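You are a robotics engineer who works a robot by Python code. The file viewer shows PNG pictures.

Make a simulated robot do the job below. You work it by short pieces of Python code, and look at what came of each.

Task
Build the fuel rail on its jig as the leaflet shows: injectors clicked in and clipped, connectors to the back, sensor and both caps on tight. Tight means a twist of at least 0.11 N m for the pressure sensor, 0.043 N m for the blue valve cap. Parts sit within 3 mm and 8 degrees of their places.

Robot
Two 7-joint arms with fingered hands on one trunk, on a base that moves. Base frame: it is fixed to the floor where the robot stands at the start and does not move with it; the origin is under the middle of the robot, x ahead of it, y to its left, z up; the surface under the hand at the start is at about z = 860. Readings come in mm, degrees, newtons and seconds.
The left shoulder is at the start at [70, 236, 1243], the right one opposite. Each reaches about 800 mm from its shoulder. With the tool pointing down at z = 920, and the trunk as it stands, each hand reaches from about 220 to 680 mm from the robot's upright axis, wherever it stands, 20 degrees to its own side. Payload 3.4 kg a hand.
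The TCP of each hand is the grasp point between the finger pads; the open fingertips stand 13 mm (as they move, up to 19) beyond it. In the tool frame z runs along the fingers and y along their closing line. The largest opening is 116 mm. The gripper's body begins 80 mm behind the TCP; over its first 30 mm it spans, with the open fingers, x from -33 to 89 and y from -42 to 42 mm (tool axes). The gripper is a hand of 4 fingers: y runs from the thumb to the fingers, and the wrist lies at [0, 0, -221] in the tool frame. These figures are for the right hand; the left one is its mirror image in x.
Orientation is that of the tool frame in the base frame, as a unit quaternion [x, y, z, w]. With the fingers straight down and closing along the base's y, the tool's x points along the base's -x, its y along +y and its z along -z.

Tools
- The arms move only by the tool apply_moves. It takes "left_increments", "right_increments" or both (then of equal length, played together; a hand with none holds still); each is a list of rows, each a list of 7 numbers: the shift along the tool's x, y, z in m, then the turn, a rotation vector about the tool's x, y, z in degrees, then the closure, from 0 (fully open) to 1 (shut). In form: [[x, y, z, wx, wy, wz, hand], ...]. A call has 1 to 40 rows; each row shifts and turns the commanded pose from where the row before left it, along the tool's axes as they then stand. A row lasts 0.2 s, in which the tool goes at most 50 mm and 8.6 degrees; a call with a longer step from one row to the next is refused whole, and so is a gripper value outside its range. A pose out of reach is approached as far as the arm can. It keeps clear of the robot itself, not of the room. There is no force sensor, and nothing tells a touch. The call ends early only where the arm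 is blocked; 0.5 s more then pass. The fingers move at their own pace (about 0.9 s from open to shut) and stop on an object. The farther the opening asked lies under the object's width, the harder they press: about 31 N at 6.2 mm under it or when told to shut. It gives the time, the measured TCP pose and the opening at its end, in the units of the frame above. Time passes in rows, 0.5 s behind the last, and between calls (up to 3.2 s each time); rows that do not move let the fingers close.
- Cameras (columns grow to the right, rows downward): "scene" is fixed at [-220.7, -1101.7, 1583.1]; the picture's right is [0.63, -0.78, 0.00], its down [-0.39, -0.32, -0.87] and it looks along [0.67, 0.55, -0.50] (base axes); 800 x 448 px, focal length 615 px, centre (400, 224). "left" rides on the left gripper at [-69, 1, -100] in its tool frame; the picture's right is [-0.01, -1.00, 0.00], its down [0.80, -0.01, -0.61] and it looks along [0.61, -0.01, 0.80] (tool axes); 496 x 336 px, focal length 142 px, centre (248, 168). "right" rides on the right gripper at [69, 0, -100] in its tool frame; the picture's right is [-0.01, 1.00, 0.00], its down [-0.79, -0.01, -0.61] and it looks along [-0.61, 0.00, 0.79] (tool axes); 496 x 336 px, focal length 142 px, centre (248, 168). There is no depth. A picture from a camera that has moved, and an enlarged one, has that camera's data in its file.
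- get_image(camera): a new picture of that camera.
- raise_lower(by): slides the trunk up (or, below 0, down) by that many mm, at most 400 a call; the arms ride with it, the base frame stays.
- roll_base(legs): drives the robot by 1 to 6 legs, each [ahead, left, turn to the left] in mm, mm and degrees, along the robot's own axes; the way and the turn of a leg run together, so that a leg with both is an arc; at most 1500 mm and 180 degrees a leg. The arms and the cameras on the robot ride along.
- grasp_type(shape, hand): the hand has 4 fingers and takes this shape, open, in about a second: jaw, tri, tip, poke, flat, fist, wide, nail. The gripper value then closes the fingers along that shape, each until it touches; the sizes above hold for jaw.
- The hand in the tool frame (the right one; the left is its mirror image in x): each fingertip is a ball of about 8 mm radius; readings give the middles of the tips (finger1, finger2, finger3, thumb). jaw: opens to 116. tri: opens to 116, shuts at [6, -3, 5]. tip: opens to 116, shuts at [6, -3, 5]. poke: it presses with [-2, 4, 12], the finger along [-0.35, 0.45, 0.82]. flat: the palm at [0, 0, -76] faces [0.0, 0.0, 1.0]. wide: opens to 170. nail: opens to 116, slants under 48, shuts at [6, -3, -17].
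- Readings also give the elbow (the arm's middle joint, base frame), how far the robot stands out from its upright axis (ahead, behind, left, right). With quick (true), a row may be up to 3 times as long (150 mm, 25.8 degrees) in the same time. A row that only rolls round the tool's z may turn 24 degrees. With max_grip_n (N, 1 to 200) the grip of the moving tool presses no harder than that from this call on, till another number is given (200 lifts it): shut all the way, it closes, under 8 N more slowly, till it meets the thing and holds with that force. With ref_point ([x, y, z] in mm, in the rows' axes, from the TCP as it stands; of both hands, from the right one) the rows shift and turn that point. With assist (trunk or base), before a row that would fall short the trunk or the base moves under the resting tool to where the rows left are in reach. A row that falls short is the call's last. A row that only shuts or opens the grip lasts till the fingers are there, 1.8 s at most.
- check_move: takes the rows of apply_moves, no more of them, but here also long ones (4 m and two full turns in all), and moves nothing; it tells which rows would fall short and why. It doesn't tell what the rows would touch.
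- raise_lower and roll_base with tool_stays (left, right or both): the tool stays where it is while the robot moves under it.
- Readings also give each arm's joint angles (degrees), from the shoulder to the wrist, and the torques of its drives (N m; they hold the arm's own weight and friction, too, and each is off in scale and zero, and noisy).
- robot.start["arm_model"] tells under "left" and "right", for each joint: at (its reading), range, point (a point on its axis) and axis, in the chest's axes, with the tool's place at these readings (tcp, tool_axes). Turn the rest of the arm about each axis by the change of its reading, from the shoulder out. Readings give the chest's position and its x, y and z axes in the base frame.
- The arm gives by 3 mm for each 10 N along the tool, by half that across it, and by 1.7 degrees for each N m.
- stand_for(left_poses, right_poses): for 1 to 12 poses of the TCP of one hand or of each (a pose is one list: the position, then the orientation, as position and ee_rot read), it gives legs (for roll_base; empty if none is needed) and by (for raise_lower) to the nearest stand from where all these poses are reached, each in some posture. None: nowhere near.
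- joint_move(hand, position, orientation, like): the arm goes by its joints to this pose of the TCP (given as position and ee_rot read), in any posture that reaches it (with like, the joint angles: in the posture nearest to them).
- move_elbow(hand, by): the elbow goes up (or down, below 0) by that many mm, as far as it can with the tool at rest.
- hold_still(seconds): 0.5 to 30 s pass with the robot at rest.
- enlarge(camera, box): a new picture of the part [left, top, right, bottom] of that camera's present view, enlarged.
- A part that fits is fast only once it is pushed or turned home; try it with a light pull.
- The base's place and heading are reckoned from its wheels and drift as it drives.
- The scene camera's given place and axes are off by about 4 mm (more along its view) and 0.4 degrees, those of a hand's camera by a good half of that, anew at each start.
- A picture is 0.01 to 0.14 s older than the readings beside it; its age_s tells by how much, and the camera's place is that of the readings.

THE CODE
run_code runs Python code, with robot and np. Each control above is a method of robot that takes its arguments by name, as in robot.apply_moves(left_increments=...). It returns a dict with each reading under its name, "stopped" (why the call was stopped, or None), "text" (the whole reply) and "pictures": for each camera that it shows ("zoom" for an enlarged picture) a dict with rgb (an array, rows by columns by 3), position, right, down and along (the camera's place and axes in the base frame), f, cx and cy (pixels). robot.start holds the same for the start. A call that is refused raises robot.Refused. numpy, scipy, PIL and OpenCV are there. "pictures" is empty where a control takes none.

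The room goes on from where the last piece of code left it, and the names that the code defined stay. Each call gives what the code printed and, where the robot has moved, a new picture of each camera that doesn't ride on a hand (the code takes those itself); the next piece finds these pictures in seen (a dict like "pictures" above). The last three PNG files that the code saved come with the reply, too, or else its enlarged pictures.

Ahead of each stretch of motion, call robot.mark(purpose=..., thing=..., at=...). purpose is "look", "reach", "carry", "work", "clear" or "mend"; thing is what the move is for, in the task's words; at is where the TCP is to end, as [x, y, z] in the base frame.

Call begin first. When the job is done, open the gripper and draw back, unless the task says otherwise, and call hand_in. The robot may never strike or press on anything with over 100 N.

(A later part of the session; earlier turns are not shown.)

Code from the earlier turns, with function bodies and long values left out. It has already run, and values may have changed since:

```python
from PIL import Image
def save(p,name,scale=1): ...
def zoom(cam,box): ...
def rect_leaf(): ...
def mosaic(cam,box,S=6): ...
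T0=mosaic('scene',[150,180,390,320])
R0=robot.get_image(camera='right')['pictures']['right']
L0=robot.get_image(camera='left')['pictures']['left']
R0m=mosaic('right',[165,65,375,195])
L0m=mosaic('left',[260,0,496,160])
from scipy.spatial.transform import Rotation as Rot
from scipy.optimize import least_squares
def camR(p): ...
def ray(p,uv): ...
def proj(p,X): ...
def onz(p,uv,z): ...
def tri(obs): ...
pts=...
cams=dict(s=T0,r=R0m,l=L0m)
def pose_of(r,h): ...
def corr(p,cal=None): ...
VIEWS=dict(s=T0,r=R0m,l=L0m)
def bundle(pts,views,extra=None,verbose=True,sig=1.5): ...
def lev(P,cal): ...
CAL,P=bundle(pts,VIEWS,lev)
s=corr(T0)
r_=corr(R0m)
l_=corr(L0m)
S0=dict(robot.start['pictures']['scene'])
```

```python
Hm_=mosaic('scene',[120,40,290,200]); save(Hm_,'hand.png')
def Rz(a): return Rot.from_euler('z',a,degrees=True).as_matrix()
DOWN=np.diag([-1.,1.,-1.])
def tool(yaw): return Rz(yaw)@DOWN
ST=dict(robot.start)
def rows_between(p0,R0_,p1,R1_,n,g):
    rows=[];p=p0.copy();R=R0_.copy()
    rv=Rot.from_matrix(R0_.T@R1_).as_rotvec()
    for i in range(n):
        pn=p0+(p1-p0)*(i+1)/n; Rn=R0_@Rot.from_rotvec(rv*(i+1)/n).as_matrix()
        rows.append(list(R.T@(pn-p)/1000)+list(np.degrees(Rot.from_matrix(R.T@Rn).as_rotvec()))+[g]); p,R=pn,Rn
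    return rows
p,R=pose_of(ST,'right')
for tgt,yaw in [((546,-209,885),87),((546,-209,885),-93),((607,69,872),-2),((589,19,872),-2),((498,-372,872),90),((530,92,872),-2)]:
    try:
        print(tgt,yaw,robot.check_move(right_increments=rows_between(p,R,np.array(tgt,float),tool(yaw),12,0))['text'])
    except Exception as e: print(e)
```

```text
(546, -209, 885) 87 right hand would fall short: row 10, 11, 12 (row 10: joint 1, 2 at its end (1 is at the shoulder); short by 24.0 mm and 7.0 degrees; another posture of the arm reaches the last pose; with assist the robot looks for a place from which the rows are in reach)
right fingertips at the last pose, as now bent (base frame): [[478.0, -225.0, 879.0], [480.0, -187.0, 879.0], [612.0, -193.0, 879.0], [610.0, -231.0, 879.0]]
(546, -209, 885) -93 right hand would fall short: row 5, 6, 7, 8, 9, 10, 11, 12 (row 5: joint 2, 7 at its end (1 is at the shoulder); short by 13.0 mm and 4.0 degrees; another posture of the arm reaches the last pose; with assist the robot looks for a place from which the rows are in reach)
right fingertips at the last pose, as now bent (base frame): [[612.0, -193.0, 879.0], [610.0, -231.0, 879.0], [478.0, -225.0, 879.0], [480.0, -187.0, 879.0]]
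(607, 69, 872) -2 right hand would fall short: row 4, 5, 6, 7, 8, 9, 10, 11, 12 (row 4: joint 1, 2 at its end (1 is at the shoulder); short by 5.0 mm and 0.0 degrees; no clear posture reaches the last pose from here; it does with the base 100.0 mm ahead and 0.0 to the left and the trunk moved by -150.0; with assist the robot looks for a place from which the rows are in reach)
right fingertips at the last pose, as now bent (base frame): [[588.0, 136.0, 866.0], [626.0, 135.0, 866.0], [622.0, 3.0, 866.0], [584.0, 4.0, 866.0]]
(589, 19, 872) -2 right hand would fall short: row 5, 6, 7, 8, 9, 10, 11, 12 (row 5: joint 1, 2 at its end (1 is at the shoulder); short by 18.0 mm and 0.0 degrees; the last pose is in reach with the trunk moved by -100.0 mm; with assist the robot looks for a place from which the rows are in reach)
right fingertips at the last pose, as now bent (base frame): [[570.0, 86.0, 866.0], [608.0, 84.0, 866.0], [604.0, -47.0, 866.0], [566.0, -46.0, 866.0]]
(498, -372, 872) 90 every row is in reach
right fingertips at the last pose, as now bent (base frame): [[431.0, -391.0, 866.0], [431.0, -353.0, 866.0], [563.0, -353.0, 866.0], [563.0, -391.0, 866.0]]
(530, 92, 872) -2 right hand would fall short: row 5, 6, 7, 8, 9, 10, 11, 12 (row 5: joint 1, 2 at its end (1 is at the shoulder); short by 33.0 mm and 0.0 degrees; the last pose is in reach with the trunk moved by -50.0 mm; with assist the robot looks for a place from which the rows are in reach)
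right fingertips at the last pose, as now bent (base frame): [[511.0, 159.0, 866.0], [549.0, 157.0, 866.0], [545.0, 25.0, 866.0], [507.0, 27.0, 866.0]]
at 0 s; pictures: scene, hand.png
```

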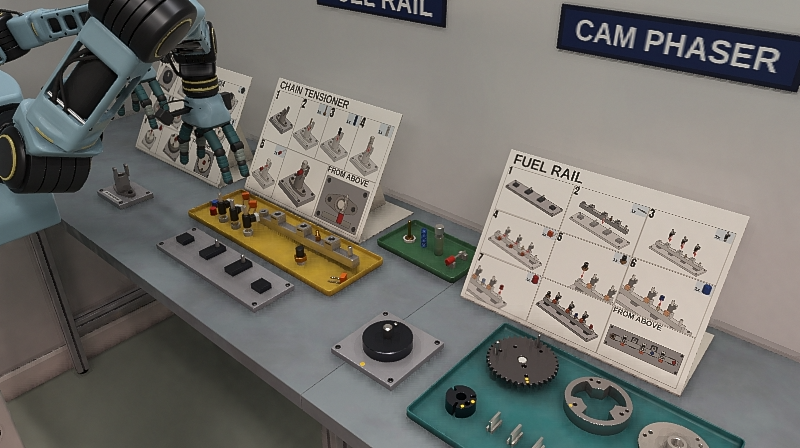

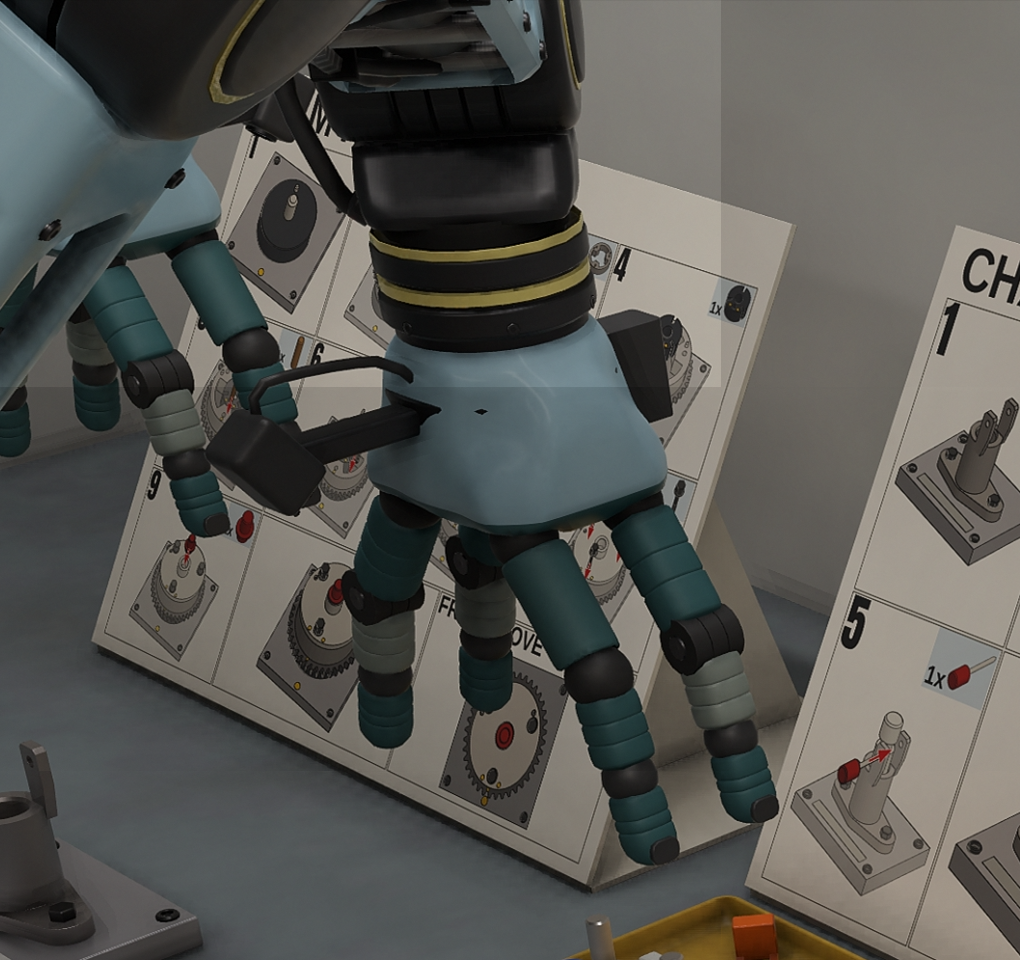

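```python
AM=robot.start['arm_model']
def fk(h,q,full=False):
    m=AM[h]; R=np.eye(3);t=np.zeros(3); J=[]
    for i in range(7):
        a=np.array(m['axis'][i]);a=a/np.linalg.norm(a);pt=np.array(m['point'][i])
        J.append((R@pt+t,R@a))
        Ri=Rot.from_rotvec(a*np.radians(q[i]-m['at'][i])).as_matrix()
        t=t+R@(pt-Ri@pt); R=R@Ri
    P_=R@np.array(m['tcp'])+t; A=R@np.array(m['tool_axes']).T
    return (P_,A,J) if full else (P_,A)
def ik(h,P_,A,q0,chest,w=0.02):
    rg=np.array(AM[h]['range']);lo,hi=rg[:,0]+3,rg[:,1]-3
    def f(q):
        p,a=fk(h,q); return np.r_[p+chest-P_,3*np.degrees(Rot.from_matrix(a.T@A).as_rotvec()),w*(q-q0)]
    s=least_squares(f,np.clip(q0,lo+.1,hi-.1),bounds=(lo,hi)); return s.x,np.linalg.norm(s.fun[:6])
q0=np.array(AM['right']['at'])
targets=[('rail',(546,-209,885),87),('railp',(376,-138,897),88),('I1',(500,19,915),0),('I3p',(373,-228,940),0),('clip1',(607,69,872),30),('clip3',(498,-372,872),90),('clipp',(340,-48,915),180),('sens',(381,7,930),100),('redp',(371,-282,930),90),('hi',(376,-138,1000),90)]
for dx,dy,dz in [(0,0,-150),(40,140,0),(40,140,-100),(40,140,-200)]:
    print(dx,dy,dz)
    for n,t,y in targets:
        ch=np.array([2.5+dx,.4+dy,1243.4+dz]); qq=q0.copy(); qq[6]-=y
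        q,e=ik('right',np.array(t,float),tool(y),qq,ch); print('  ',n,np.round(q),round(e,1),np.round(fk('right',q,1)[2][3][0]+ch))
print('edge',onz(corr(dict(R0,name='right')),(200,22),862),onz(corr(dict(R0,name='right')),(450,34),862))
for uv in [(60,215),(45,190),(0,250)]:
    o,d=ray(corr(S0),uv); print([o+d*(y-o[1])/d[1] for y in(-150,0,100)])
```

```text
0 0 -150
   rail [-63. 144.  53.  85. -66.  71.  41.] 9.3 [ 286. -378. 1185.]
   railp [-44. 144.  46. 124. -64.  62.  69.] 0.0 [ 244. -380. 1250.]
   I1 [-63. 144.  66. 109. -74.  54. 158.] 94.5 [ 285. -375. 1191.]
   I3p [-20. 136.  25. 127. -55.  65. 137.] 0.0 [ 164. -419. 1276.]
   clip1 [-63. 144.  58. 105. -77.  35. 123.] 173.6 [ 286. -377. 1188.]
   clip3 [-45. 132.  23.  90. -58.  64.  17.] 0.0 [ 223. -431. 1212.]
   clipp [-63. 144.  74. 127. -73.  73.  -4.] 19.4 [ 285. -374. 1195.]
   sens [-63. 144.  74. 122. -72.  65.  71.] 56.8 [ 284. -374. 1195.]
   redp [-14. 128.  14. 127. -60.  67.  40.] 0.0 [ 137. -447. 1256.]
   hi [-30. 144.  49. 118. -48.  74.  58.] 0.0 [ 201. -379. 1288.]
40 140 0
   rail [-63. 144.  17.  85. -50.  41.  19.] 5.9 [ 323. -250. 1322.]
   railp [-46. 131.  11. 130. -94.  40.  65.] 0.0 [ 261. -299. 1351.]
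   I1 [-63. 144.  41. 112. -80.  43. 154.] 44.8 [ 326. -241. 1330.]
   I3p [-20. 129. -15. 128. -76.  39. 123.] 0.0 [ 192. -312. 1392.]
   clip1 [-63. 144.  37. 106. -81.  28. 119.] 132.7 [ 326. -242. 1329.]
   clip3 [-63. 134.   1.  73. -32.  41. -17.] 0.8 [ 292. -292. 1305.]
   clipp [-53. 143.  26. 139. -98.  43.  -2.] 0.0 [ 304. -252. 1360.]
   sens [-63. 144.  44. 129. -90.  53.  74.] 4.1 [ 326. -240. 1332.]
   redp [-17. 127. -24. 121. -71.  38.  19.] 0.0 [ 180. -320. 1386.]
   hi [-19. 131.   5. 136. -72.  51.  48.] 0.0 [ 196. -299. 1407.]
40 140 -100
   rail [-52. 136.  25.  89. -58.  59.  23.] 0.0 [ 286. -277. 1251.]
   railp [-20. 131.   5. 136. -72.  50.  51.] 0.0 [ 198. -299. 1306.]
   I1 [-63. 144.  57. 107. -73.  66. 151.] 13.1 [ 326. -237. 1237.]
   I3p [  3. 133. -18. 130. -60.  54. 112.] 0.0 [ 127. -300. 1326.]
   clip1 [-63. 144.  49. 102. -74.  43. 115.] 91.4 [ 326. -239. 1234.]
   clip3 [-45. 117.  15.  80. -63.  63.  -2.] 0.0 [ 222. -335. 1218.]
   clipp [-28. 144.  25. 141. -64.  48. -25.] 7.8 [ 238. -247. 1334.]
   sens [-43. 144.  45. 132. -67.  58.  64.] 0.0 [ 283. -240. 1301.]
   redp [  4. 134. -28. 124. -58.  52.  10.] 0.0 [ 121. -303. 1324.]
   hi [ -2. 127.   9. 134. -58.  70.  41.] 0.0 [ 142. -312. 1310.]
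40 140 -200
   rail [-40. 135.  27.  88. -54.  72.  21.] 0.0 [ 259. -278. 1184.]
   railp [ -2. 127.   9. 134. -58.  69.  43.] 0.0 [ 143. -312. 1211.]
   I1 [-63. 144.  73. 100. -69.  86. 150.] 2.0 [ 325. -234. 1145.]
   I3p [ 17. 132. -12. 125. -51.  75. 109.] 0.0 [  84. -302. 1224.]
   clip1 [-63. 144.  63.  96. -71.  61. 113.] 71.0 [ 326. -236. 1140.]
   clip3 [-30. 118.  14.  80. -62.  77.  -2.] 0.0 [ 200. -334. 1147.]
   clipp [-10. 135.  31. 140. -48.  66. -32.] 0.0 [ 169. -278. 1240.]
   sens [-26. 144.  47. 127. -47.  68.  52.] 0.0 [ 228. -240. 1246.]
   redp [ 18. 135. -23. 120. -51.  72.   7.] 0.0 [  76. -297. 1228.]
   hi [  2. 123.  24. 124. -49.  90.  40.] 0.0 [ 131. -319. 1203.]
edge [ 242.81 -271.07  862.  ] [261.87 183.92 862.  ]
[array([ 101.36, -150.  , 1112.56]), array([ 152.06,    0.  , 1038.36]), array([185.86, 100.  , 988.89])]
[array([  91.7 , -150.  , 1160.37]), array([ 140.88,    0.  , 1093.71]), array([ 173.66,  100.  , 1049.28])]
[array([   7.07, -150.  , 1093.78]), array([  42.89,    0.  , 1016.61]), array([ 66.76, 100.  , 965.17])]
at 0 s; pictures: none, as the robot has not moved
```

```python
for dx,dy,dz in [(0,0,0),(0,0,-80),(40,140,0),(40,140,-80),(30,120,-50)]:
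    print(dx,dy,dz)
    for n,t,y in targets:
        ch=np.array([2.5+dx,.4+dy,1243.4+dz]); qq=np.array([100,35,-100,90,-70,90,141.-y])
        q,e=ik('right',np.array(t,float),tool(y),qq,ch); print('  ',n,np.round(q),round(e,1),np.round(fk('right',q,1)[2][3][0]+ch))
```

```text
0 0 0
   rail [  86.   34. -110.   74.  -87.   68.   43.] 0.0 [ 310. -367. 1218.]
   railp [  87.   45. -111.  119. -103.   71.   79.] 0.0 [ 283. -408. 1224.]
   I1 [  87.    4. -107.   68.  -85.   73.  153.] 0.0 [ 344. -228. 1224.]
   I3p [  94.   65. -110.  126.  -99.   75.  152.] 0.0 [ 210. -472. 1243.]
   clip1 [  73.  -20.  -91.   16. -100.   67.   97.] 35.8 [ 306. -115. 1172.]
   clip3 [  86.   58. -112.   82.  -88.   65.   23.] 0.0 [ 234. -455. 1222.]
   clipp [  87.   28. -108.  118. -101.   74.    2.] 0.0 [ 323. -339. 1224.]
   sens [  90.   16. -107.  103.  -93.   74.   78.] 0.0 [ 340. -283. 1237.]
   redp [  93.   75. -111.  125. -100.   74.   52.] 0.0 [ 168. -492. 1238.]
   hi [ 100.   48. -104.  124.  -89.   80.   75.] 0.0 [ 272. -420. 1271.]
0 0 -80
   rail [  94.   38. -107.   80.  -84.   77.   44.] 0.0 [ 303. -381. 1172.]
   railp [  97.   47. -106.  123.  -92.   78.   78.] 0.0 [ 274. -418. 1181.]
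   I1 [  96.    6. -103.   72.  -80.   80.  154.] 0.0 [ 344. -238. 1185.]
   I3p [ 102.   67. -103.  128.  -88.   85.  151.] 0.0 [ 199. -477. 1184.]
   clip1 [ 82. -20. -91.  17. -95.  77.  98.] 26.4 [ 314. -115. 1130.]
   clip3 [  95.   63. -109.   88.  -87.   76.   24.] 0.0 [ 218. -467. 1167.]
   clipp [  98.   30. -103.  122.  -88.   79.    1.] 0.0 [ 319. -347. 1194.]
   sens [ 100.   17. -102.  106.  -83.   79.   77.] 0.0 [ 336. -290. 1204.]
   redp [ 100.   78. -103.  128.  -90.   86.   50.] 0.0 [ 156. -497. 1173.]
   hi [108.  48. -98. 123. -77.  88.  74.] 0.0 [ 263. -421. 1224.]
40 140 0
   rail [  87.   56. -111.   83.  -88.   67.   29.] 0.0 [ 284. -308. 1226.]
   railp [  88.   77. -115.  130. -108.   70.   58.] 0.0 [ 195. -357. 1229.]
   I1 [  90.   34. -109.   98.  -93.   71.  154.] 0.0 [ 351. -228. 1235.]
   I3p [  91.   95. -107.  128. -100.   77.  124.] 0.0 [ 114. -370. 1235.]
   clip1 [  82.    8. -109.   51.  -84.   70.  103.] 0.0 [ 380. -107. 1196.]
   clip3 [  85.   71. -112.   72.  -83.   64.    0.] 0.0 [ 223. -345. 1223.]
   clipp [  88.   63. -114.  139. -110.   74.  -11.] 0.0 [ 257. -327. 1228.]
   sens [  91.   47. -110.  128. -102.   75.   72.] 0.0 [ 315. -278. 1236.]
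   redp [  89.   99. -107.  121.  -99.   75.   23.] 0.0 [  91. -370. 1235.]
   hi [  98.   83. -104.  136.  -93.   86.   53.] 0.0 [ 172. -363. 1246.]
40 140 -80
   rail [  96.   60. -108.   88.  -87.   77.   30.] 0.0 [ 269. -319. 1171.]
   railp [  96.   82. -106.  135.  -97.   82.   56.] 0.0 [ 175. -363. 1163.]
   I1 [  98.   37. -105.  102.  -85.   79.  154.] 0.0 [ 344. -237. 1191.]
   I3p [ 99.  97. -99. 131. -91.  91. 123.] 0.0 [ 104. -371. 1158.]
   clip1 [  90.   12. -106.   60.  -82.   77.  107.] 0.0 [ 383. -127. 1159.]
   clip3 [  94.   76. -108.   79.  -86.   77.    2.] 0.0 [ 201. -355. 1162.]
   clipp [  98.   65. -105.  141.  -92.   83.  -14.] 7.0 [ 251. -331. 1177.]
   sens [ 101.   49. -103.  132.  -88.   82.   71.] 0.0 [ 306. -285. 1195.]
   redp [ 96. 102. -98. 124. -92.  89.  22.] 0.0 [  79. -369. 1156.]
   hi [107.  82. -95. 135. -80.  97.  53.] 0.0 [ 174. -362. 1181.]
30 120 -50
   rail [  92.   55. -109.   85.  -87.   73.   32.] 0.0 [ 278. -325. 1192.]
   railp [  94.   75. -110.  132. -100.   77.   60.] 0.0 [ 196. -373. 1190.]
   I1 [  95.   31. -106.   97.  -87.   76.  154.] 0.0 [ 347. -235. 1208.]
   I3p [  96.   92. -103.  130.  -94.   85.  128.] 0.0 [ 116. -390. 1189.]
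   clip1 [  86.    5. -107.   49.  -81.   75.  103.] 0.0 [ 373. -112. 1168.]
   clip3 [  91.   73. -110.   78.  -86.   72.    5.] 0.0 [ 208. -368. 1186.]
   clipp [  95.   59. -108.  139.  -99.   79.   -9.] 0.0 [ 263. -336. 1199.]
   sens [  97.   44. -105.  127.  -92.   79.   73.] 0.0 [ 316. -284. 1213.]
   redp [  94.   98. -102.  124.  -95.   84.   26.] 0.0 [  88. -390. 1187.]
   hi [104.  77. -99. 134. -84.  91.  57.] 0.0 [ 186. -376. 1211.]
at 0 s; pictures: none, as the robot has not moved
```

```python
ch=np.array([22.5,130.4,1243.4])
for tgt in [(520,-209,1020),(480,-209,1060)]:
  for seed in ([100,55,-100,90,-80,80,30.],[110,65,-90,100,-70,90,30.]):
    q1,e=ik('right',np.array(tgt,float),tool(87),np.array(seed),ch); print(tgt,np.round(q1),e)
    for t in np.linspace(0,1,9):
        p_,A,J=fk('right',q0+(q1-q0)*t,1); print('   ',np.round(p_+ch),np.round(A[:,2],2),np.round(J[3][0]+ch))
```

```text
(520, -209, 1020) [ 100.   62. -104.   92.  -85.   85.   32.] 0.0017160366530665477
    [ 383.  -56. 1119.] [ 0.  0. -1.] [ 188. -267. 1444.]
    [ 420. -146. 1152.] [ 0.13  0.04 -0.99] [ 133. -307. 1425.]
    [ 429. -221. 1158.] [ 0.21  0.1  -0.97] [  93. -341. 1387.]
    [ 429. -266. 1136.] [ 0.24  0.19 -0.95] [  76. -364. 1337.]
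    [ 436. -277. 1098.] [ 0.23  0.28 -0.93] [  84. -377. 1287.]
    [ 452. -260. 1058.] [ 0.17  0.34 -0.92] [ 113. -380. 1249.]
    [ 473. -230. 1028.] [ 0.09  0.33 -0.94] [ 156. -372. 1230.]
    [ 495. -207. 1014.] [ 0.02  0.22 -0.98] [ 203. -356. 1236.]
    [ 520. -209. 1020.] [-0.  0. -1.] [ 243. -333. 1265.]
(520, -209, 1020) [  99.   62. -102.   92.  -86.   86.   33.] 0.002270668040762069
    [ 383.  -56. 1119.] [ 0.  0. -1.] [ 188. -267. 1444.]
    [ 420. -145. 1152.] [ 0.13  0.04 -0.99] [ 133. -307. 1425.]
    [ 429. -220. 1159.] [ 0.21  0.1  -0.97] [  94. -340. 1387.]
    [ 430. -267. 1137.] [ 0.24  0.18 -0.95] [  77. -364. 1337.]
    [ 436. -278. 1099.] [ 0.23  0.27 -0.93] [  84. -377. 1288.]
    [ 452. -262. 1059.] [ 0.17  0.33 -0.93] [ 113. -380. 1249.]
    [ 473. -232. 1029.] [ 0.09  0.32 -0.94] [ 156. -372. 1230.]
    [ 495. -209. 1015.] [ 0.02  0.21 -0.98] [ 202. -356. 1235.]
    [ 520. -209. 1020.] [-0.  0. -1.] [ 242. -333. 1262.]
(480, -209, 1060) [ 105.   69. -101.  103.  -84.   92.   36.] 0.00422922368129558
    [ 383.  -56. 1119.] [ 0.  0. -1.] [ 188. -267. 1444.]
    [ 412. -143. 1152.] [ 0.12  0.01 -0.99] [ 131. -304. 1429.]
    [ 415. -214. 1162.] [ 0.19  0.06 -0.98] [  89. -336. 1394.]
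    [ 411. -256. 1147.] [ 0.21  0.14 -0.97] [  67. -359. 1348.]
    [ 413. -268. 1117.] [ 0.2   0.23 -0.95] [  70. -374. 1300.]
    [ 425. -255. 1087.] [ 0.16  0.29 -0.94] [  94. -380. 1262.]
    [ 442. -230. 1064.] [ 0.09  0.28 -0.95] [ 132. -377. 1243.]
    [ 461. -210. 1054.] [ 0.02  0.19 -0.98] [ 174. -367. 1246.]
    [ 480. -209. 1060.] [-0.  0. -1.] [ 211. -351. 1270.]
(480, -209, 1060) [ 104.   69. -100.  103.  -85.   92.   36.] 0.0030977411739248903
    [ 383.  -56. 1119.] [ 0.  0. -1.] [ 188. -267. 1444.]
    [ 412. -143. 1152.] [ 0.12  0.01 -0.99] [ 132. -304. 1429.]
    [ 415. -213. 1162.] [ 0.19  0.06 -0.98] [  89. -336. 1395.]
    [ 411. -256. 1147.] [ 0.21  0.14 -0.97] [  68. -359. 1348.]
    [ 413. -268. 1118.] [ 0.2   0.22 -0.95] [  70. -374. 1301.]
    [ 425. -256. 1087.] [ 0.15  0.28 -0.95] [  94. -380. 1263.]
    [ 442. -232. 1065.] [ 0.09  0.28 -0.96] [ 131. -377. 1243.]
    [ 461. -211. 1055.] [ 0.03  0.19 -0.98] [ 174. -367. 1245.]
    [ 480. -209. 1060.] [-0.  0. -1.] [ 211. -351. 1268.]
at 0 s; pictures: none, as the robot has not moved
```

```python
def quat(R): return list(Rot.from_matrix(R).as_quat())
def show(r):
    global ST
    ST=r
    for k in ['stopped','time','right_position','right_grip_width','right_joint angles','right_joint torques','right_fingertips']:
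        print(k,r.get(k),end='; ')
    p,R=pose_of(r,'right'); print('yaw/tilt',np.round(Rot.from_matrix(R@DOWN.T).as_euler('zyx',degrees=True),2))
robot.mark(purpose='reach',thing='fuel rail',at=[546,-209,890])
r=robot.roll_base(legs=[[20,130,0]]); print(r['text'])
r=robot.joint_move(hand='right',position=[510,-209,1020],orientation=quat(tool(87)),like=[100,62,-103,93,-85,86,32]); print(r['text']); show(r)
```

```text
time: 2.1
left_position: [453.3, 286.0, 1116.2]
left_ee_rot: [-0.002, 1.0, 0.0, -0.001]
left_grip_width: 115.8
left_shape: jaw
left_fingertips: [[-19.2, 66.5, 5.9], [19.5, 66.0, 6.1], [19.0, -65.7, 5.1], [-19.2, -65.7, 4.4]]
left_joint angles: [97.2, 45.9, -81.3, 109.2, -80.6, 101.4, -25.3]
left_joint torques: [9.56, 1.37, 6.96, -0.63, -0.02, -0.11, -0.15]
left_elbow: [295.9, 543.2, 1272.8]
right_position: [386.3, -56.3, 1117.6]
right_ee_rot: [-0.002, 1.0, 0.001, -0.001]
right_grip_width: 115.8
right_shape: jaw
right_fingertips: [[18.9, 66.0, 4.8], [-18.8, 66.0, 4.9], [-19.1, -66.0, 5.0], [18.7, -66.2, 4.7]]
right_joint angles: [-20.1, 140.7, 33.3, 126.3, -48.4, 66.5, 141.5]
right_joint torques: [7.34, 2.08, 2.13, -3.26, -0.02, -0.07, -0.1]
right_elbow: [189.9, -267.8, 1446.0]
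trunk travel left (down, up): [-750.0, 190.0]
robot x, y, heading: [18.8, 127.3, 0.2]
stands out: [529.0, 263.0, 478.0, 472.0]
chest position: [23.0, 129.3, 1244.2]
chest axes: [[1.0, 0.0029, -0.0023], [-0.0029, 1.0, 0.0007], [0.0023, -0.0007, 1.0]]
time: 6.2
left_position: [453.5, 286.1, 1116.1]
left_ee_rot: [-0.002, 1.0, 0.0, -0.001]
left_grip_width: 115.8
left_shape: jaw
left_fingertips: [[-19.2, 66.5, 5.9], [19.5, 66.0, 6.1], [19.0, -65.7, 5.1], [-19.2, -65.7, 4.4]]
left_joint angles: [96.5, 45.8, -80.4, 109.3, -80.9, 101.9, -25.2]
left_joint torques: [9.34, 1.74, 7.0, -0.46, -0.02, -0.12, -0.14]
left_elbow: [297.8, 539.9, 1273.0]
right_position: [512.3, -208.7, 1020.5]
right_ee_rot: [-0.688, 0.726, -0.001, 0.001]
right_grip_width: 115.8
right_shape: jaw
right_fingertips: [[18.9, 66.0, 4.8], [-18.8, 66.0, 4.9], [-19.1, -66.0, 5.0], [18.7, -66.2, 4.7]]
right_joint angles: [96.3, 64.8, -97.8, 96.3, -87.8, 87.3, 34.4]
right_joint torques: [10.67, -0.45, 4.41, 0.43, -0.07, 0.03, -0.05]
right_elbow: [231.6, -342.1, 1256.2]
trunk travel left (down, up): [-750.0, 190.0]
robot x, y, heading: [18.8, 127.3, 0.2]
stands out: [567.0, 263.0, 478.0, 538.0]
chest position: [23.5, 129.4, 1244.1]
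chest axes: [[1.0, 0.0029, -0.0028], [-0.0029, 1.0, 0.0006], [0.0028, -0.0006, 1.0]]
stopped None; time 6.2; right_position [512.3, -208.7, 1020.5]; right_grip_width 115.8; right_joint angles [96.3, 64.8, -97.8, 96.3, -87.8, 87.3, 34.4]; right_joint torques [10.67, -0.45, 4.41, 0.43, -0.07, 0.03, -0.05]; right_fingertips [[18.9, 66.0, 4.8], [-18.8, 66.0, 4.9], [-19.1, -66.0, 5.0], [18.7, -66.2, 4.7]]; yaw/tilt [86.92 -0.16 -0.  ]
at 6 s; pictures: scene
```

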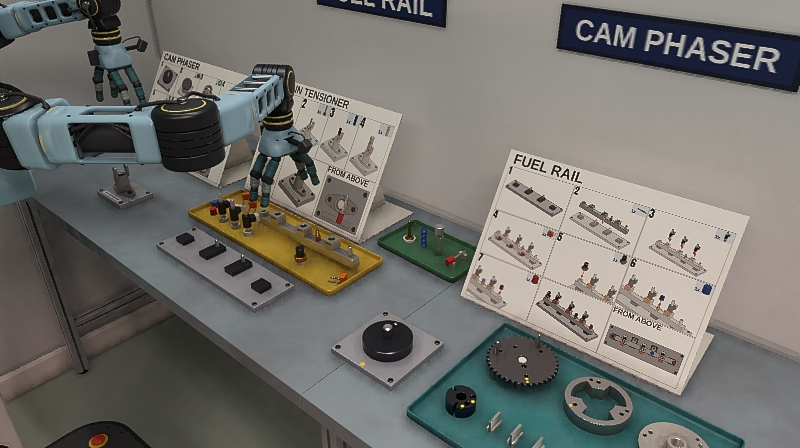

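```python
def snap(cam,box=None,S=6):
    if box is None: box=[0,0,496,336]
    p=mosaic(cam,[int(b) for b in box],S); p['name']=cam; p['box']=box; p['S']=S
    if cam!='scene': p['pose']=pose_of(ST,cam)
    return p
R1=snap('right',[0,0,496,260])
save(R1,'r1.png',0.5)
print({k:v for k,v in R1.items() if k!='rgb'})
L1=snap('left',[300,0,496,170]); save(L1,'l1.png')
```

```text
{'position': array([ 505.1, -277.7, 1118.7]), 'right': array([-1.  ,  0.06, -0.  ]), 'down': array([0.05, 0.79, 0.61]), 'along': array([ 0.04,  0.6 , -0.8 ]), 'f': 852.0, 'cx': 1488.0, 'cy': 1008.0, 'age_s': 0.027, 'name': 'right', 'box': [0, 0, 496, 260], 'S': 6, 'pose': (array([ 512.3, -208.7, 1020.5]), array([[-0.05, -1.  ,  0.  ],
       [-1.  ,  0.05, -0.  ],
       [-0.  , -0.  , -1.  ]]))}
at 6 s; pictures: r1.png, l1.png
```

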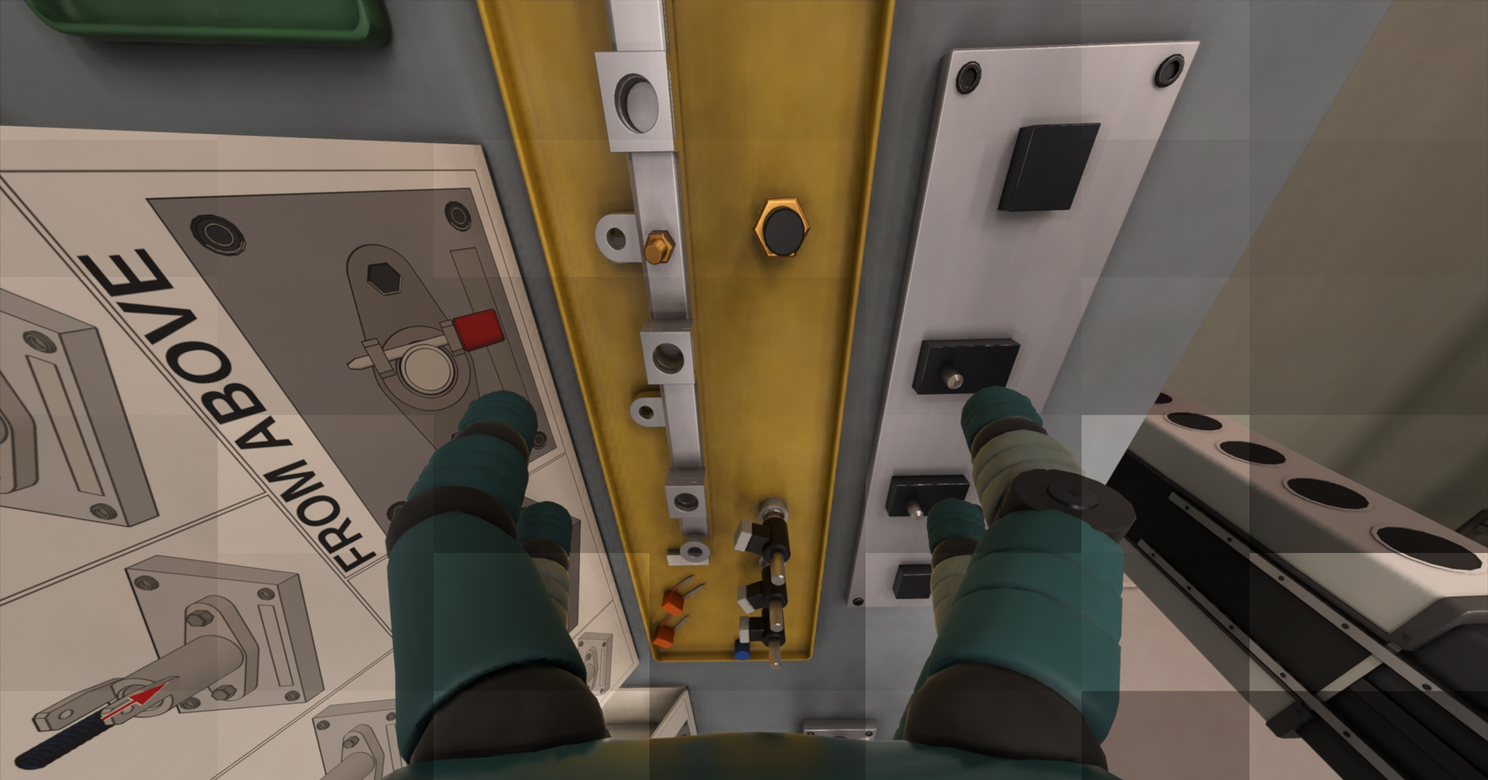

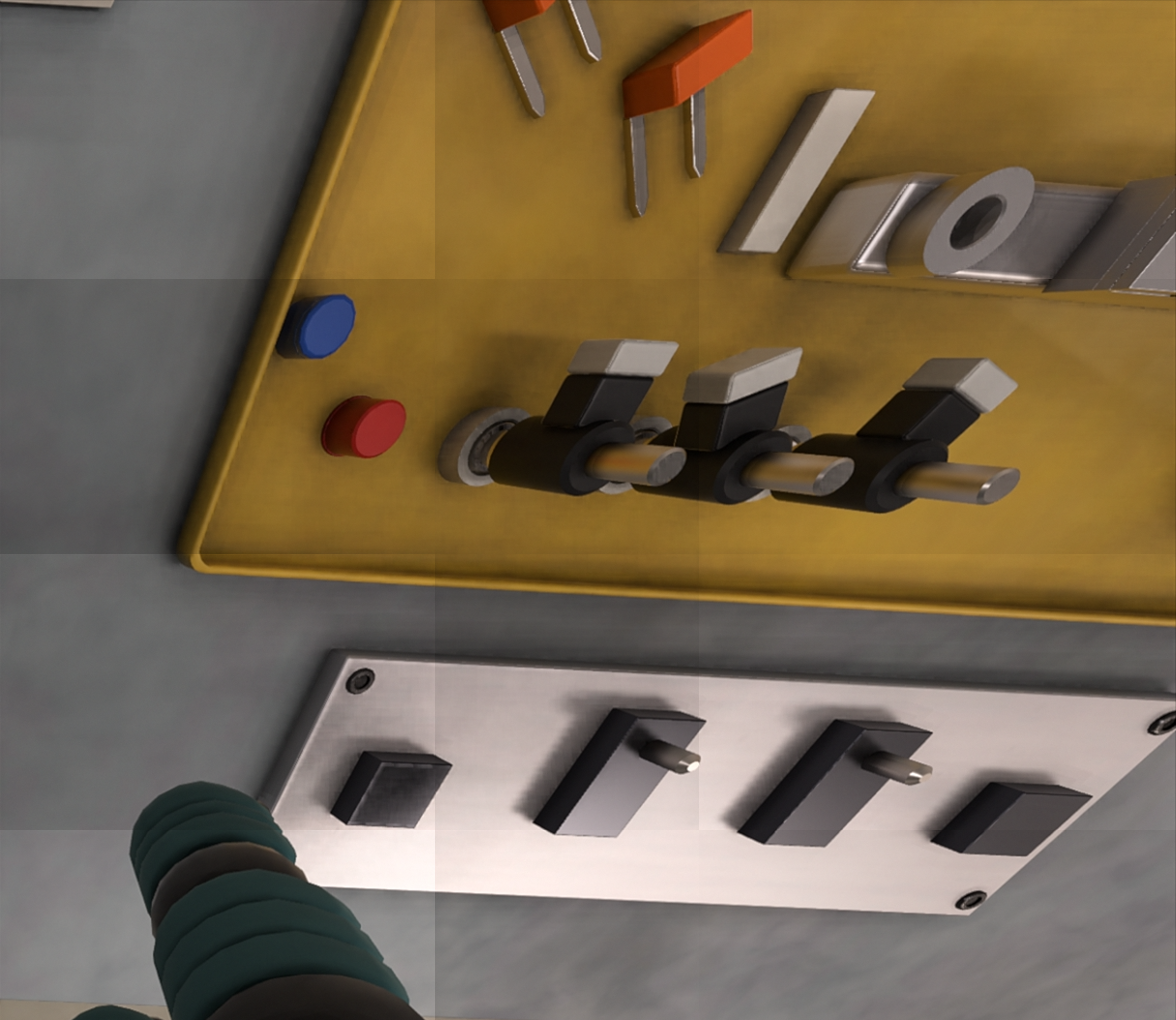

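```python
r=robot.get_image(camera='right'); print(r.keys()); print(r['text']); print({k:v for k,v in r['pictures']['right'].items() if k!='rgb'})
r=robot.check_move(right_increments=[[0,0,0,0,0,0,0]]); print(r.keys(), r['text'])
np.set_printoptions(precision=3,suppress=True,linewidth=160)
for p,pose in [(R0,pose_of(robot.start,'right')),(R1,R1['pose']),(L0,pose_of(robot.start,'left')),(L1,L1['pose'])]:
    print(pose[1].T@(p['position']-pose[0]), Rot.from_matrix(pose[1].T@camR(p)).as_euler('zyx',degrees=True))
```

```text
dict_keys(['stopped', 'text', 'taken', 'pictures'])
taken
{'position': array([ 505.1, -277.7, 1118.7]), 'right': array([-1.  ,  0.06, -0.  ]), 'down': array([0.05, 0.79, 0.61]), 'along': array([ 0.04,  0.6 , -0.8 ]), 'f': 142.0, 'cx': 248.0, 'cy': 168.0, 'age_s': 0.027}
dict_keys(['stopped', 'text', 'every row is in reach', 'right fingertips at the last pose, as now bent (base frame)', 'pictures']) every row is in reach
right fingertips at the last pose, as now bent (base frame): [[443.0, -225.0, 1015.0], [445.0, -187.0, 1015.0], [577.0, -193.0, 1015.0], [575.0, -231.0, 1015.0]]
[ 70.996   0.058 -97.758] [ 90.509 -37.417   0.285]
[ 69.28    3.206 -98.215] [ 90.586 -37.272   0.376]
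[ -68.9     -0.9   -100.138] [-90.717  37.269   0.374]
[ -68.9      0.124 -100.438] [-90.512  37.314   0.23 ]
at 6 s; pictures: scene
```

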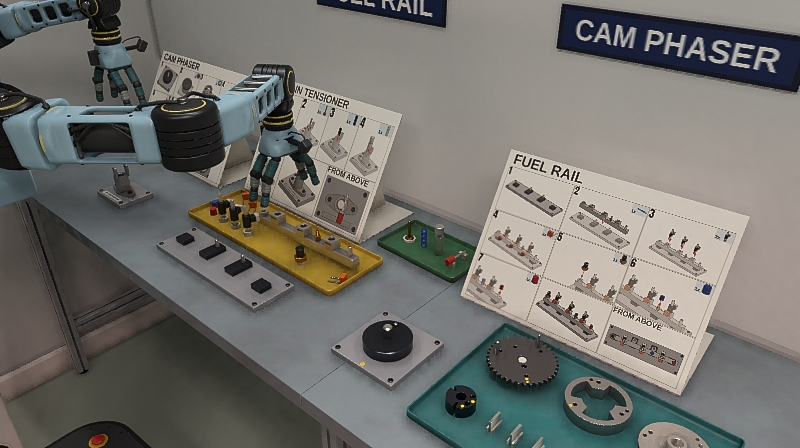

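```python
from PIL import ImageDraw
def crop(p,box,name,scale=1,lines=(),marks=(),gain=1.0,step=100,gamma=1.0):
    x0,y0,x1,y1=[int(b) for b in box]
    im=Image.fromarray(p['rgb']).crop((x0,y0,x1,y1))
    if gain!=1 or gamma!=1: im=Image.fromarray(np.clip(255*(np.array(im)/255.)**gamma*gain,0,255).astype(np.uint8))
    im=im.resize((int((x1-x0)*scale),int((y1-y0)*scale)),Image.LANCZOS); d=ImageDraw.Draw(im)
    T=lambda uv:((uv[0]-x0)*scale-.5,(uv[1]-y0)*scale-.5)
    if step:
        for x in range((x0//step+1)*step,x1,step): d.line([T((x,y0)),(T((x,y0))[0],8)],fill=(255,255,0)); d.text((T((x,y0))[0]+2,8),str(x),fill=(255,255,0))
        for y in range((y0//step+1)*step,y1,step): d.line([T((x0,y)),(8,T((x0,y))[1])],fill=(255,255,0)); d.text((10,T((x0,y))[1]-5),str(y),fill=(255,255,0))
    cp=corr(p) if 'name' in p else p
    for L_ in lines:
        col=(0,255,0)
        if isinstance(L_,tuple): L_,col=L_
        uv=proj(cp,np.array(L_)); d.line([T(a) for a in uv],fill=col,width=1)
    for m in marks:
        uv=T(proj(cp,np.array(m,float)) if len(m)==3 else m); d.line([uv[0]-4,uv[1],uv[0]+4,uv[1]],fill=(255,0,255)); d.line([uv[0],uv[1]-4,uv[0],uv[1]+4],fill=(255,0,255))
    if name: im.save(name)
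    return im
crop(R1,[1100,0,1700,1400],'a.png')
crop(R1,[1650,0,2450,1300],'b.png')
```

```text
at 6 s; pictures: a.png, b.png
```

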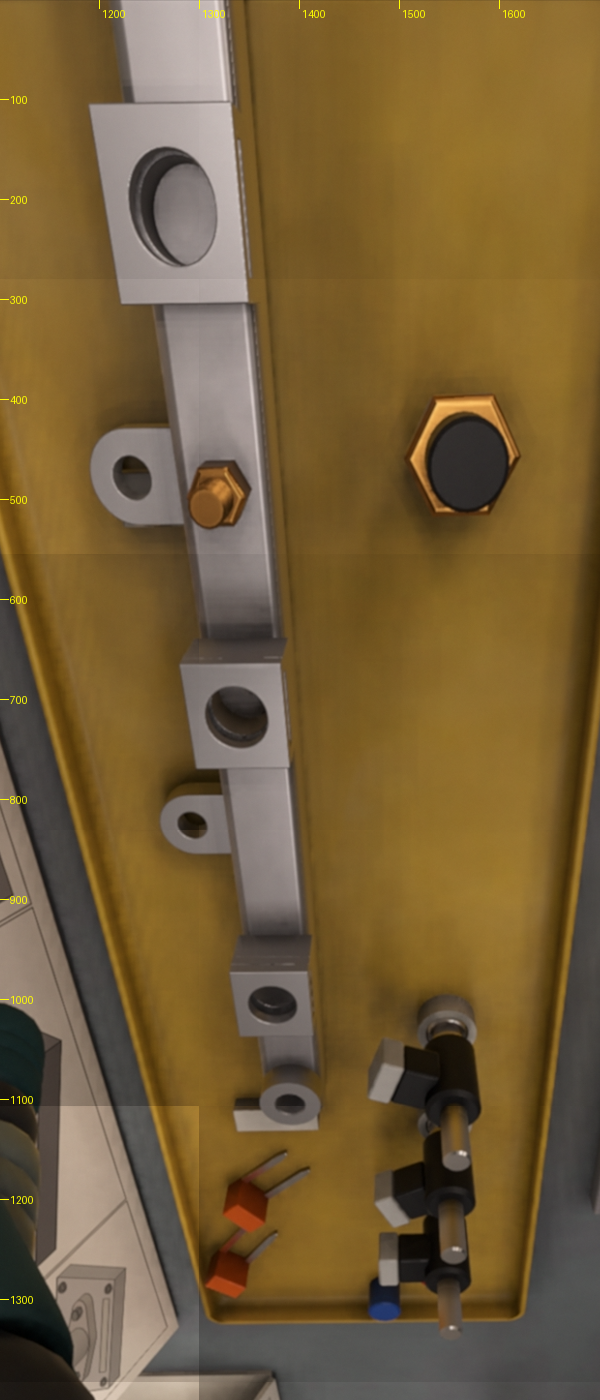

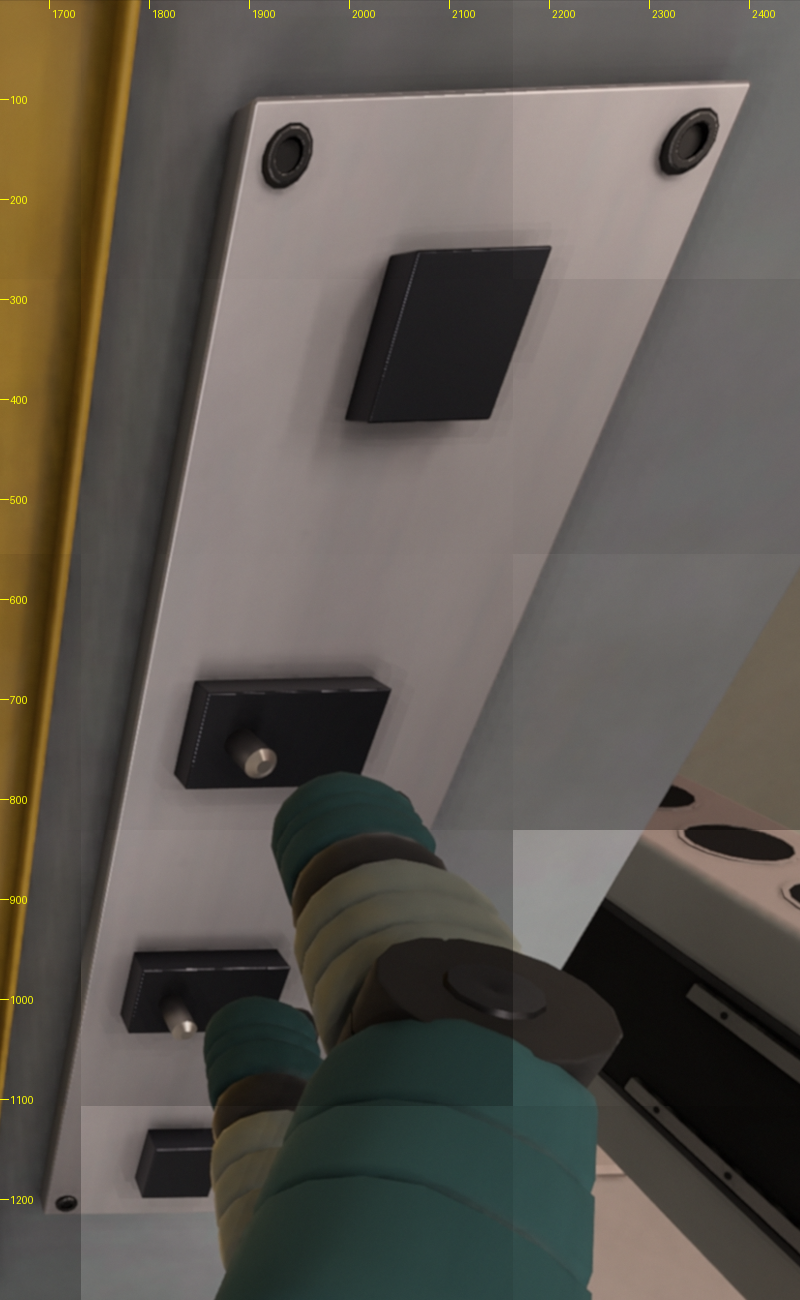

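```python
VIEWS.update(R1=R1,L1=L1)
R0m['old']=True;L0m['old']=True
def add(view,**kw):
    for k,uv in kw.items(): pts.setdefault(k,{})[view]=uv
add('R1',s_mp=(1939,155),s_mm=(2340,141),s_pp=(1717,1203),pinB=(1914,767),pinA=(1837,1029),cup3=(1273,208),cup2=(1337,718),cup1=(1373,1004),boss=(1390,1104),valve=(1307,509),sens=(1568,465),I3=(1558,1160),I2=(1554,1254),I1=(1551,1331),blue=(1485,1310),tabB=(1232,477),tabA=(1292,825),
 c3pm=(1189,104),c3mm=(1332,102),c3pp=(1222,303),c3mp=(1348,302),c2pm=(1280,664),c2mm=(1382,662),c2pp=(1297,768),c2mp=(1388,767),c1pm=(1330,971),c1mm=(1409,971),c1pp=(1341,1037),c1mp=(1413,1036),
 b4pm=(2067,251),b4mm=(2201,246),b4pp=(2019,421),b4mp=(2140,418))
add('s',c3mp=(1041,354),c3pp=(1095,330),c3pm=(1143,352),c3mm=(1090,377),c2mp=(875,277),c2pp=(924,253),c2pm=(971,274),c2mm=(920,298),c1mp=(720,205),c1pp=(770,183),c1pm=(814,202),c1mm=(764,225),b4mp=(604,621),b4pp=(672,586),b4pm=(727,617),b4mm=(660,653))
add('r',tabA=(543,648))
add('l',c1pp=(1022,47),c1pm=(1122,55),c1mp=(947,181),c1mm=(1044,188),tabA=(1157,33))
add('L1',s_pp=(360,680),s_mm=(971,900),pinA=(692,766),pinB=(924,773),I1=(667,465),I2=(833,476),I3=(998,486),red=(380,427),blue=(327,326),boss=(979,221))
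CAL['old']=np.zeros(3)
def corr(p,cal=None,d=None):
    cal=cal or CAL; c=cal[p['name']]
    R=camR(p); q=dict(p); pos=np.array(p['position'],float)+R@c[:3]
    R2=R@Rot.from_rotvec(np.radians(c[3:])).as_matrix()
    if p.get('old'):
        Q=Rz(cal['old'][2]); pos=Q@pos+np.r_[cal['old'][:2],0]; R2=Q@R2
    if d is None: d=p.get('d')
    if d is not None:
        pos=pos+d[:3]; R2=Rot.from_rotvec(np.radians(d[3:])).as_matrix()@R2
    q['position']=pos; q['right'],q['down'],q['along']=R2.T; q.pop('name')
    return q
def bundle(pts,views,extra=None,verbose=True,sig=1.2,vs=(.4,.06),thr=2):
    names=[k for k,v in pts.items() if len(v)>1]
    hv=[c for c,v in views.items() if v['name']!='scene']
    X0=np.array([tri([(corr(views[c]),uv) for c,uv in pts[k].items()])[0] for k in names])
    n0=21+6*len(hv)
    idx={c:[i for i,k in enumerate(names) if c in pts[k]] for c in views}
    UV={c:np.array([pts[names[i]][c] for i in idx[c]],float) for c in views}
    def unpack(x):
        return dict(scene=x[:6],right=x[6:12],left=x[12:18],old=x[18:21]),dict(zip(hv,x[21:n0].reshape(-1,6))),x[n0:].reshape(-1,3)
    def res(x):
        cal,D,X=unpack(x); out=[]
        for c,v in views.items():
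            if idx[c]: out.append(((proj(corr(v,cal,D.get(c)),X[idx[c]])-UV[c])/sig).ravel())
        out+=[x[:6]/np.array([4,4,6,.35,.35,.35]),x[6:18]/np.array([1.6,1.6,2.5,.18,.18,.18]*2),x[18:21]/np.array([3,3,.4]),x[21:n0]/np.tile([vs[0]]*3+[vs[1]]*3,len(hv))]
        if extra: out.append(np.array(extra(dict(zip(names,X)),cal)))
        return np.concatenate(out)
    s=least_squares(res,np.r_[CAL['scene'],CAL['right'],CAL['left'],CAL['old'],np.zeros(6*len(hv)),X0.ravel()],loss='soft_l1',f_scale=2)
    cal,D,X=unpack(s.x)
    for c in hv: views[c]['d']=D[c]
    if verbose:
        print(cal); print(D); cv={c:corr(v,cal) for c,v in views.items()}
        for k,P_ in zip(names,X):
            e={c:np.round(proj(cv[c],P_)-uv,1).tolist() for c,uv in pts[k].items()}
            if verbose>1 or any(np.abs(a).max()>thr for a in e.values()): print(k,np.round(P_,1),{c:a for c,a in e.items() if np.abs(a).max()>thr})
    return cal,dict(zip(names,X))
np.set_printoptions(precision=2,suppress=True,linewidth=160)
CAL,P=bundle(pts,VIEWS,lev,verbose=2)
```

```text
{'scene': array([ 1.41,  1.51, -0.54,  0.13,  0.11,  0.09]), 'right': array([-1.34,  0.85, -0.79, -0.1 , -0.01,  0.01]), 'left': array([-1.43, -0.45,  0.93,  0.04, -0.07,  0.01]), 'old': array([-0.08, -1.09,  0.07])}
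{'r': array([ 0.  , -0.09, -0.37, -0.01,  0.03,  0.02]), 'l': array([-0.01,  0.07, -0.17,  0.01, -0.02, -0.03]), 'R1': array([-0.01,  0.02,  0.43,  0.04,  0.01, -0.02]), 'L1': array([ 0.01,  0.01,  0.13, -0.  ,  0.01,  0.02])}
s_pm [343.3  28.7 873.5] {}
s_pp [424.9  25.6 873.4] {}
s_mp [ 412.3 -304.7  873.5] {}
s_mm [ 330.9 -301.6  873.5] {}
pinA [403.3 -93.9 901.5] {'R1': [0.0, 2.5]}
pinB [ 400.3 -184.8  902. ] {'L1': [0.2, 2.4]}
I1 [501.4  18.4 937.5] {}
I2 [499.4 -29.5 937.5] {}
I3 [497.7 -77.2 937.6] {}
sens [ 491.  -257.9  903. ] {}
cup1 [ 552.9 -120.   909.3] {}
cup2 [ 547.9 -209.9  912.4] {}
cup3 [ 543.3 -300.5  916.5] {}
boss [555.8 -65.6 897.3] {}
red [506.6  64.  880.4] {}
blue [531.9  92.  879.2] {}
valve [ 545.8 -255.   918.3] {}
tabA [ 574.1 -167.2  878.7] {}
c3pm [ 554.7 -314.   916.3] {}
c3mm [ 530.7 -312.5  917.2] {}
c3pp [ 556.1 -288.6  915. ] {'s': [-2.5, 0.6]}
c3mp [ 532.3 -287.1  916. ] {}
c2pm [ 559.3 -223.5  912.9] {}
c2mm [ 535.3 -222.6  913.4] {}
c2pp [ 560.5 -197.8  911.9] {}
c2mp [ 537.5 -196.5  911.6] {}
c1pm [ 564.  -132.9  908.8] {}
c1mm [ 540.3 -132.2  909.5] {}
c1pp [ 565.  -107.5  908.8] {}
c1mp [ 541.6 -106.4  908.8] {}
b4pm [ 386.3 -287.3  884.6] {}
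b4mm [ 359.3 -286.4  885. ] {}
b4pp [ 387.  -258.4  884. ] {}
b4mp [ 359.8 -257.2  884.3] {}
at 6 s; pictures: none, as the robot has not moved
```

```python
# nominal mount of the right camera in the tool frame
MR=Rot.from_matrix(np.mean([pose_of(robot.start,'right')[1].T@camR(R0),R1['pose'][1].T@camR(R1)],0)).as_matrix()
MT=np.array([69,0,-100.])
def tcp_from_cam(p):
    R=camR(p)@MR.T; return np.array(p['position'])-R@MT,R
def circ(c,r,n=(0,0,1),N=40):
    n=np.array(n,float);n/=np.linalg.norm(n);a=np.cross(n,[1,0,0] if abs(n[0])<.9 else [0,1,0]);a/=np.linalg.norm(a);b=np.cross(n,a)
    t=np.linspace(0,2*np.pi,N+1)[:,None]; return np.array(c)+r*(np.cos(t)*a+np.sin(t)*b)
def ball(p,c,r=8):
    o=corr(p)['position']; d=np.array(c)-o; D=np.linalg.norm(d)
    return circ(o+d*(1-r*r/D/D),r*np.sqrt(1-r*r/D/D),d)
tp,tR=tcp_from_cam(R1); print(tp,Rot.from_matrix(tR@DOWN.T).as_euler('zyx',degrees=True))
tips=[tp+tR@np.array(t) for t in ST['right_fingertips']]
S1=snap('scene',[235,120,345,220])
crop(S1,[0,0,660,600],'a.png',2,lines=[ball(S1,t) for t in tips],gamma=.7)
crop(R1,[860,720,2160,1180],'b.png',1.2,lines=[ball(R1,t) for t in tips],gamma=.7)
```

```text
[ 509.16 -208.94 1018.62] [86.89 -0.18 -0.08]
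at 6 s; pictures: a.png, b.png
```

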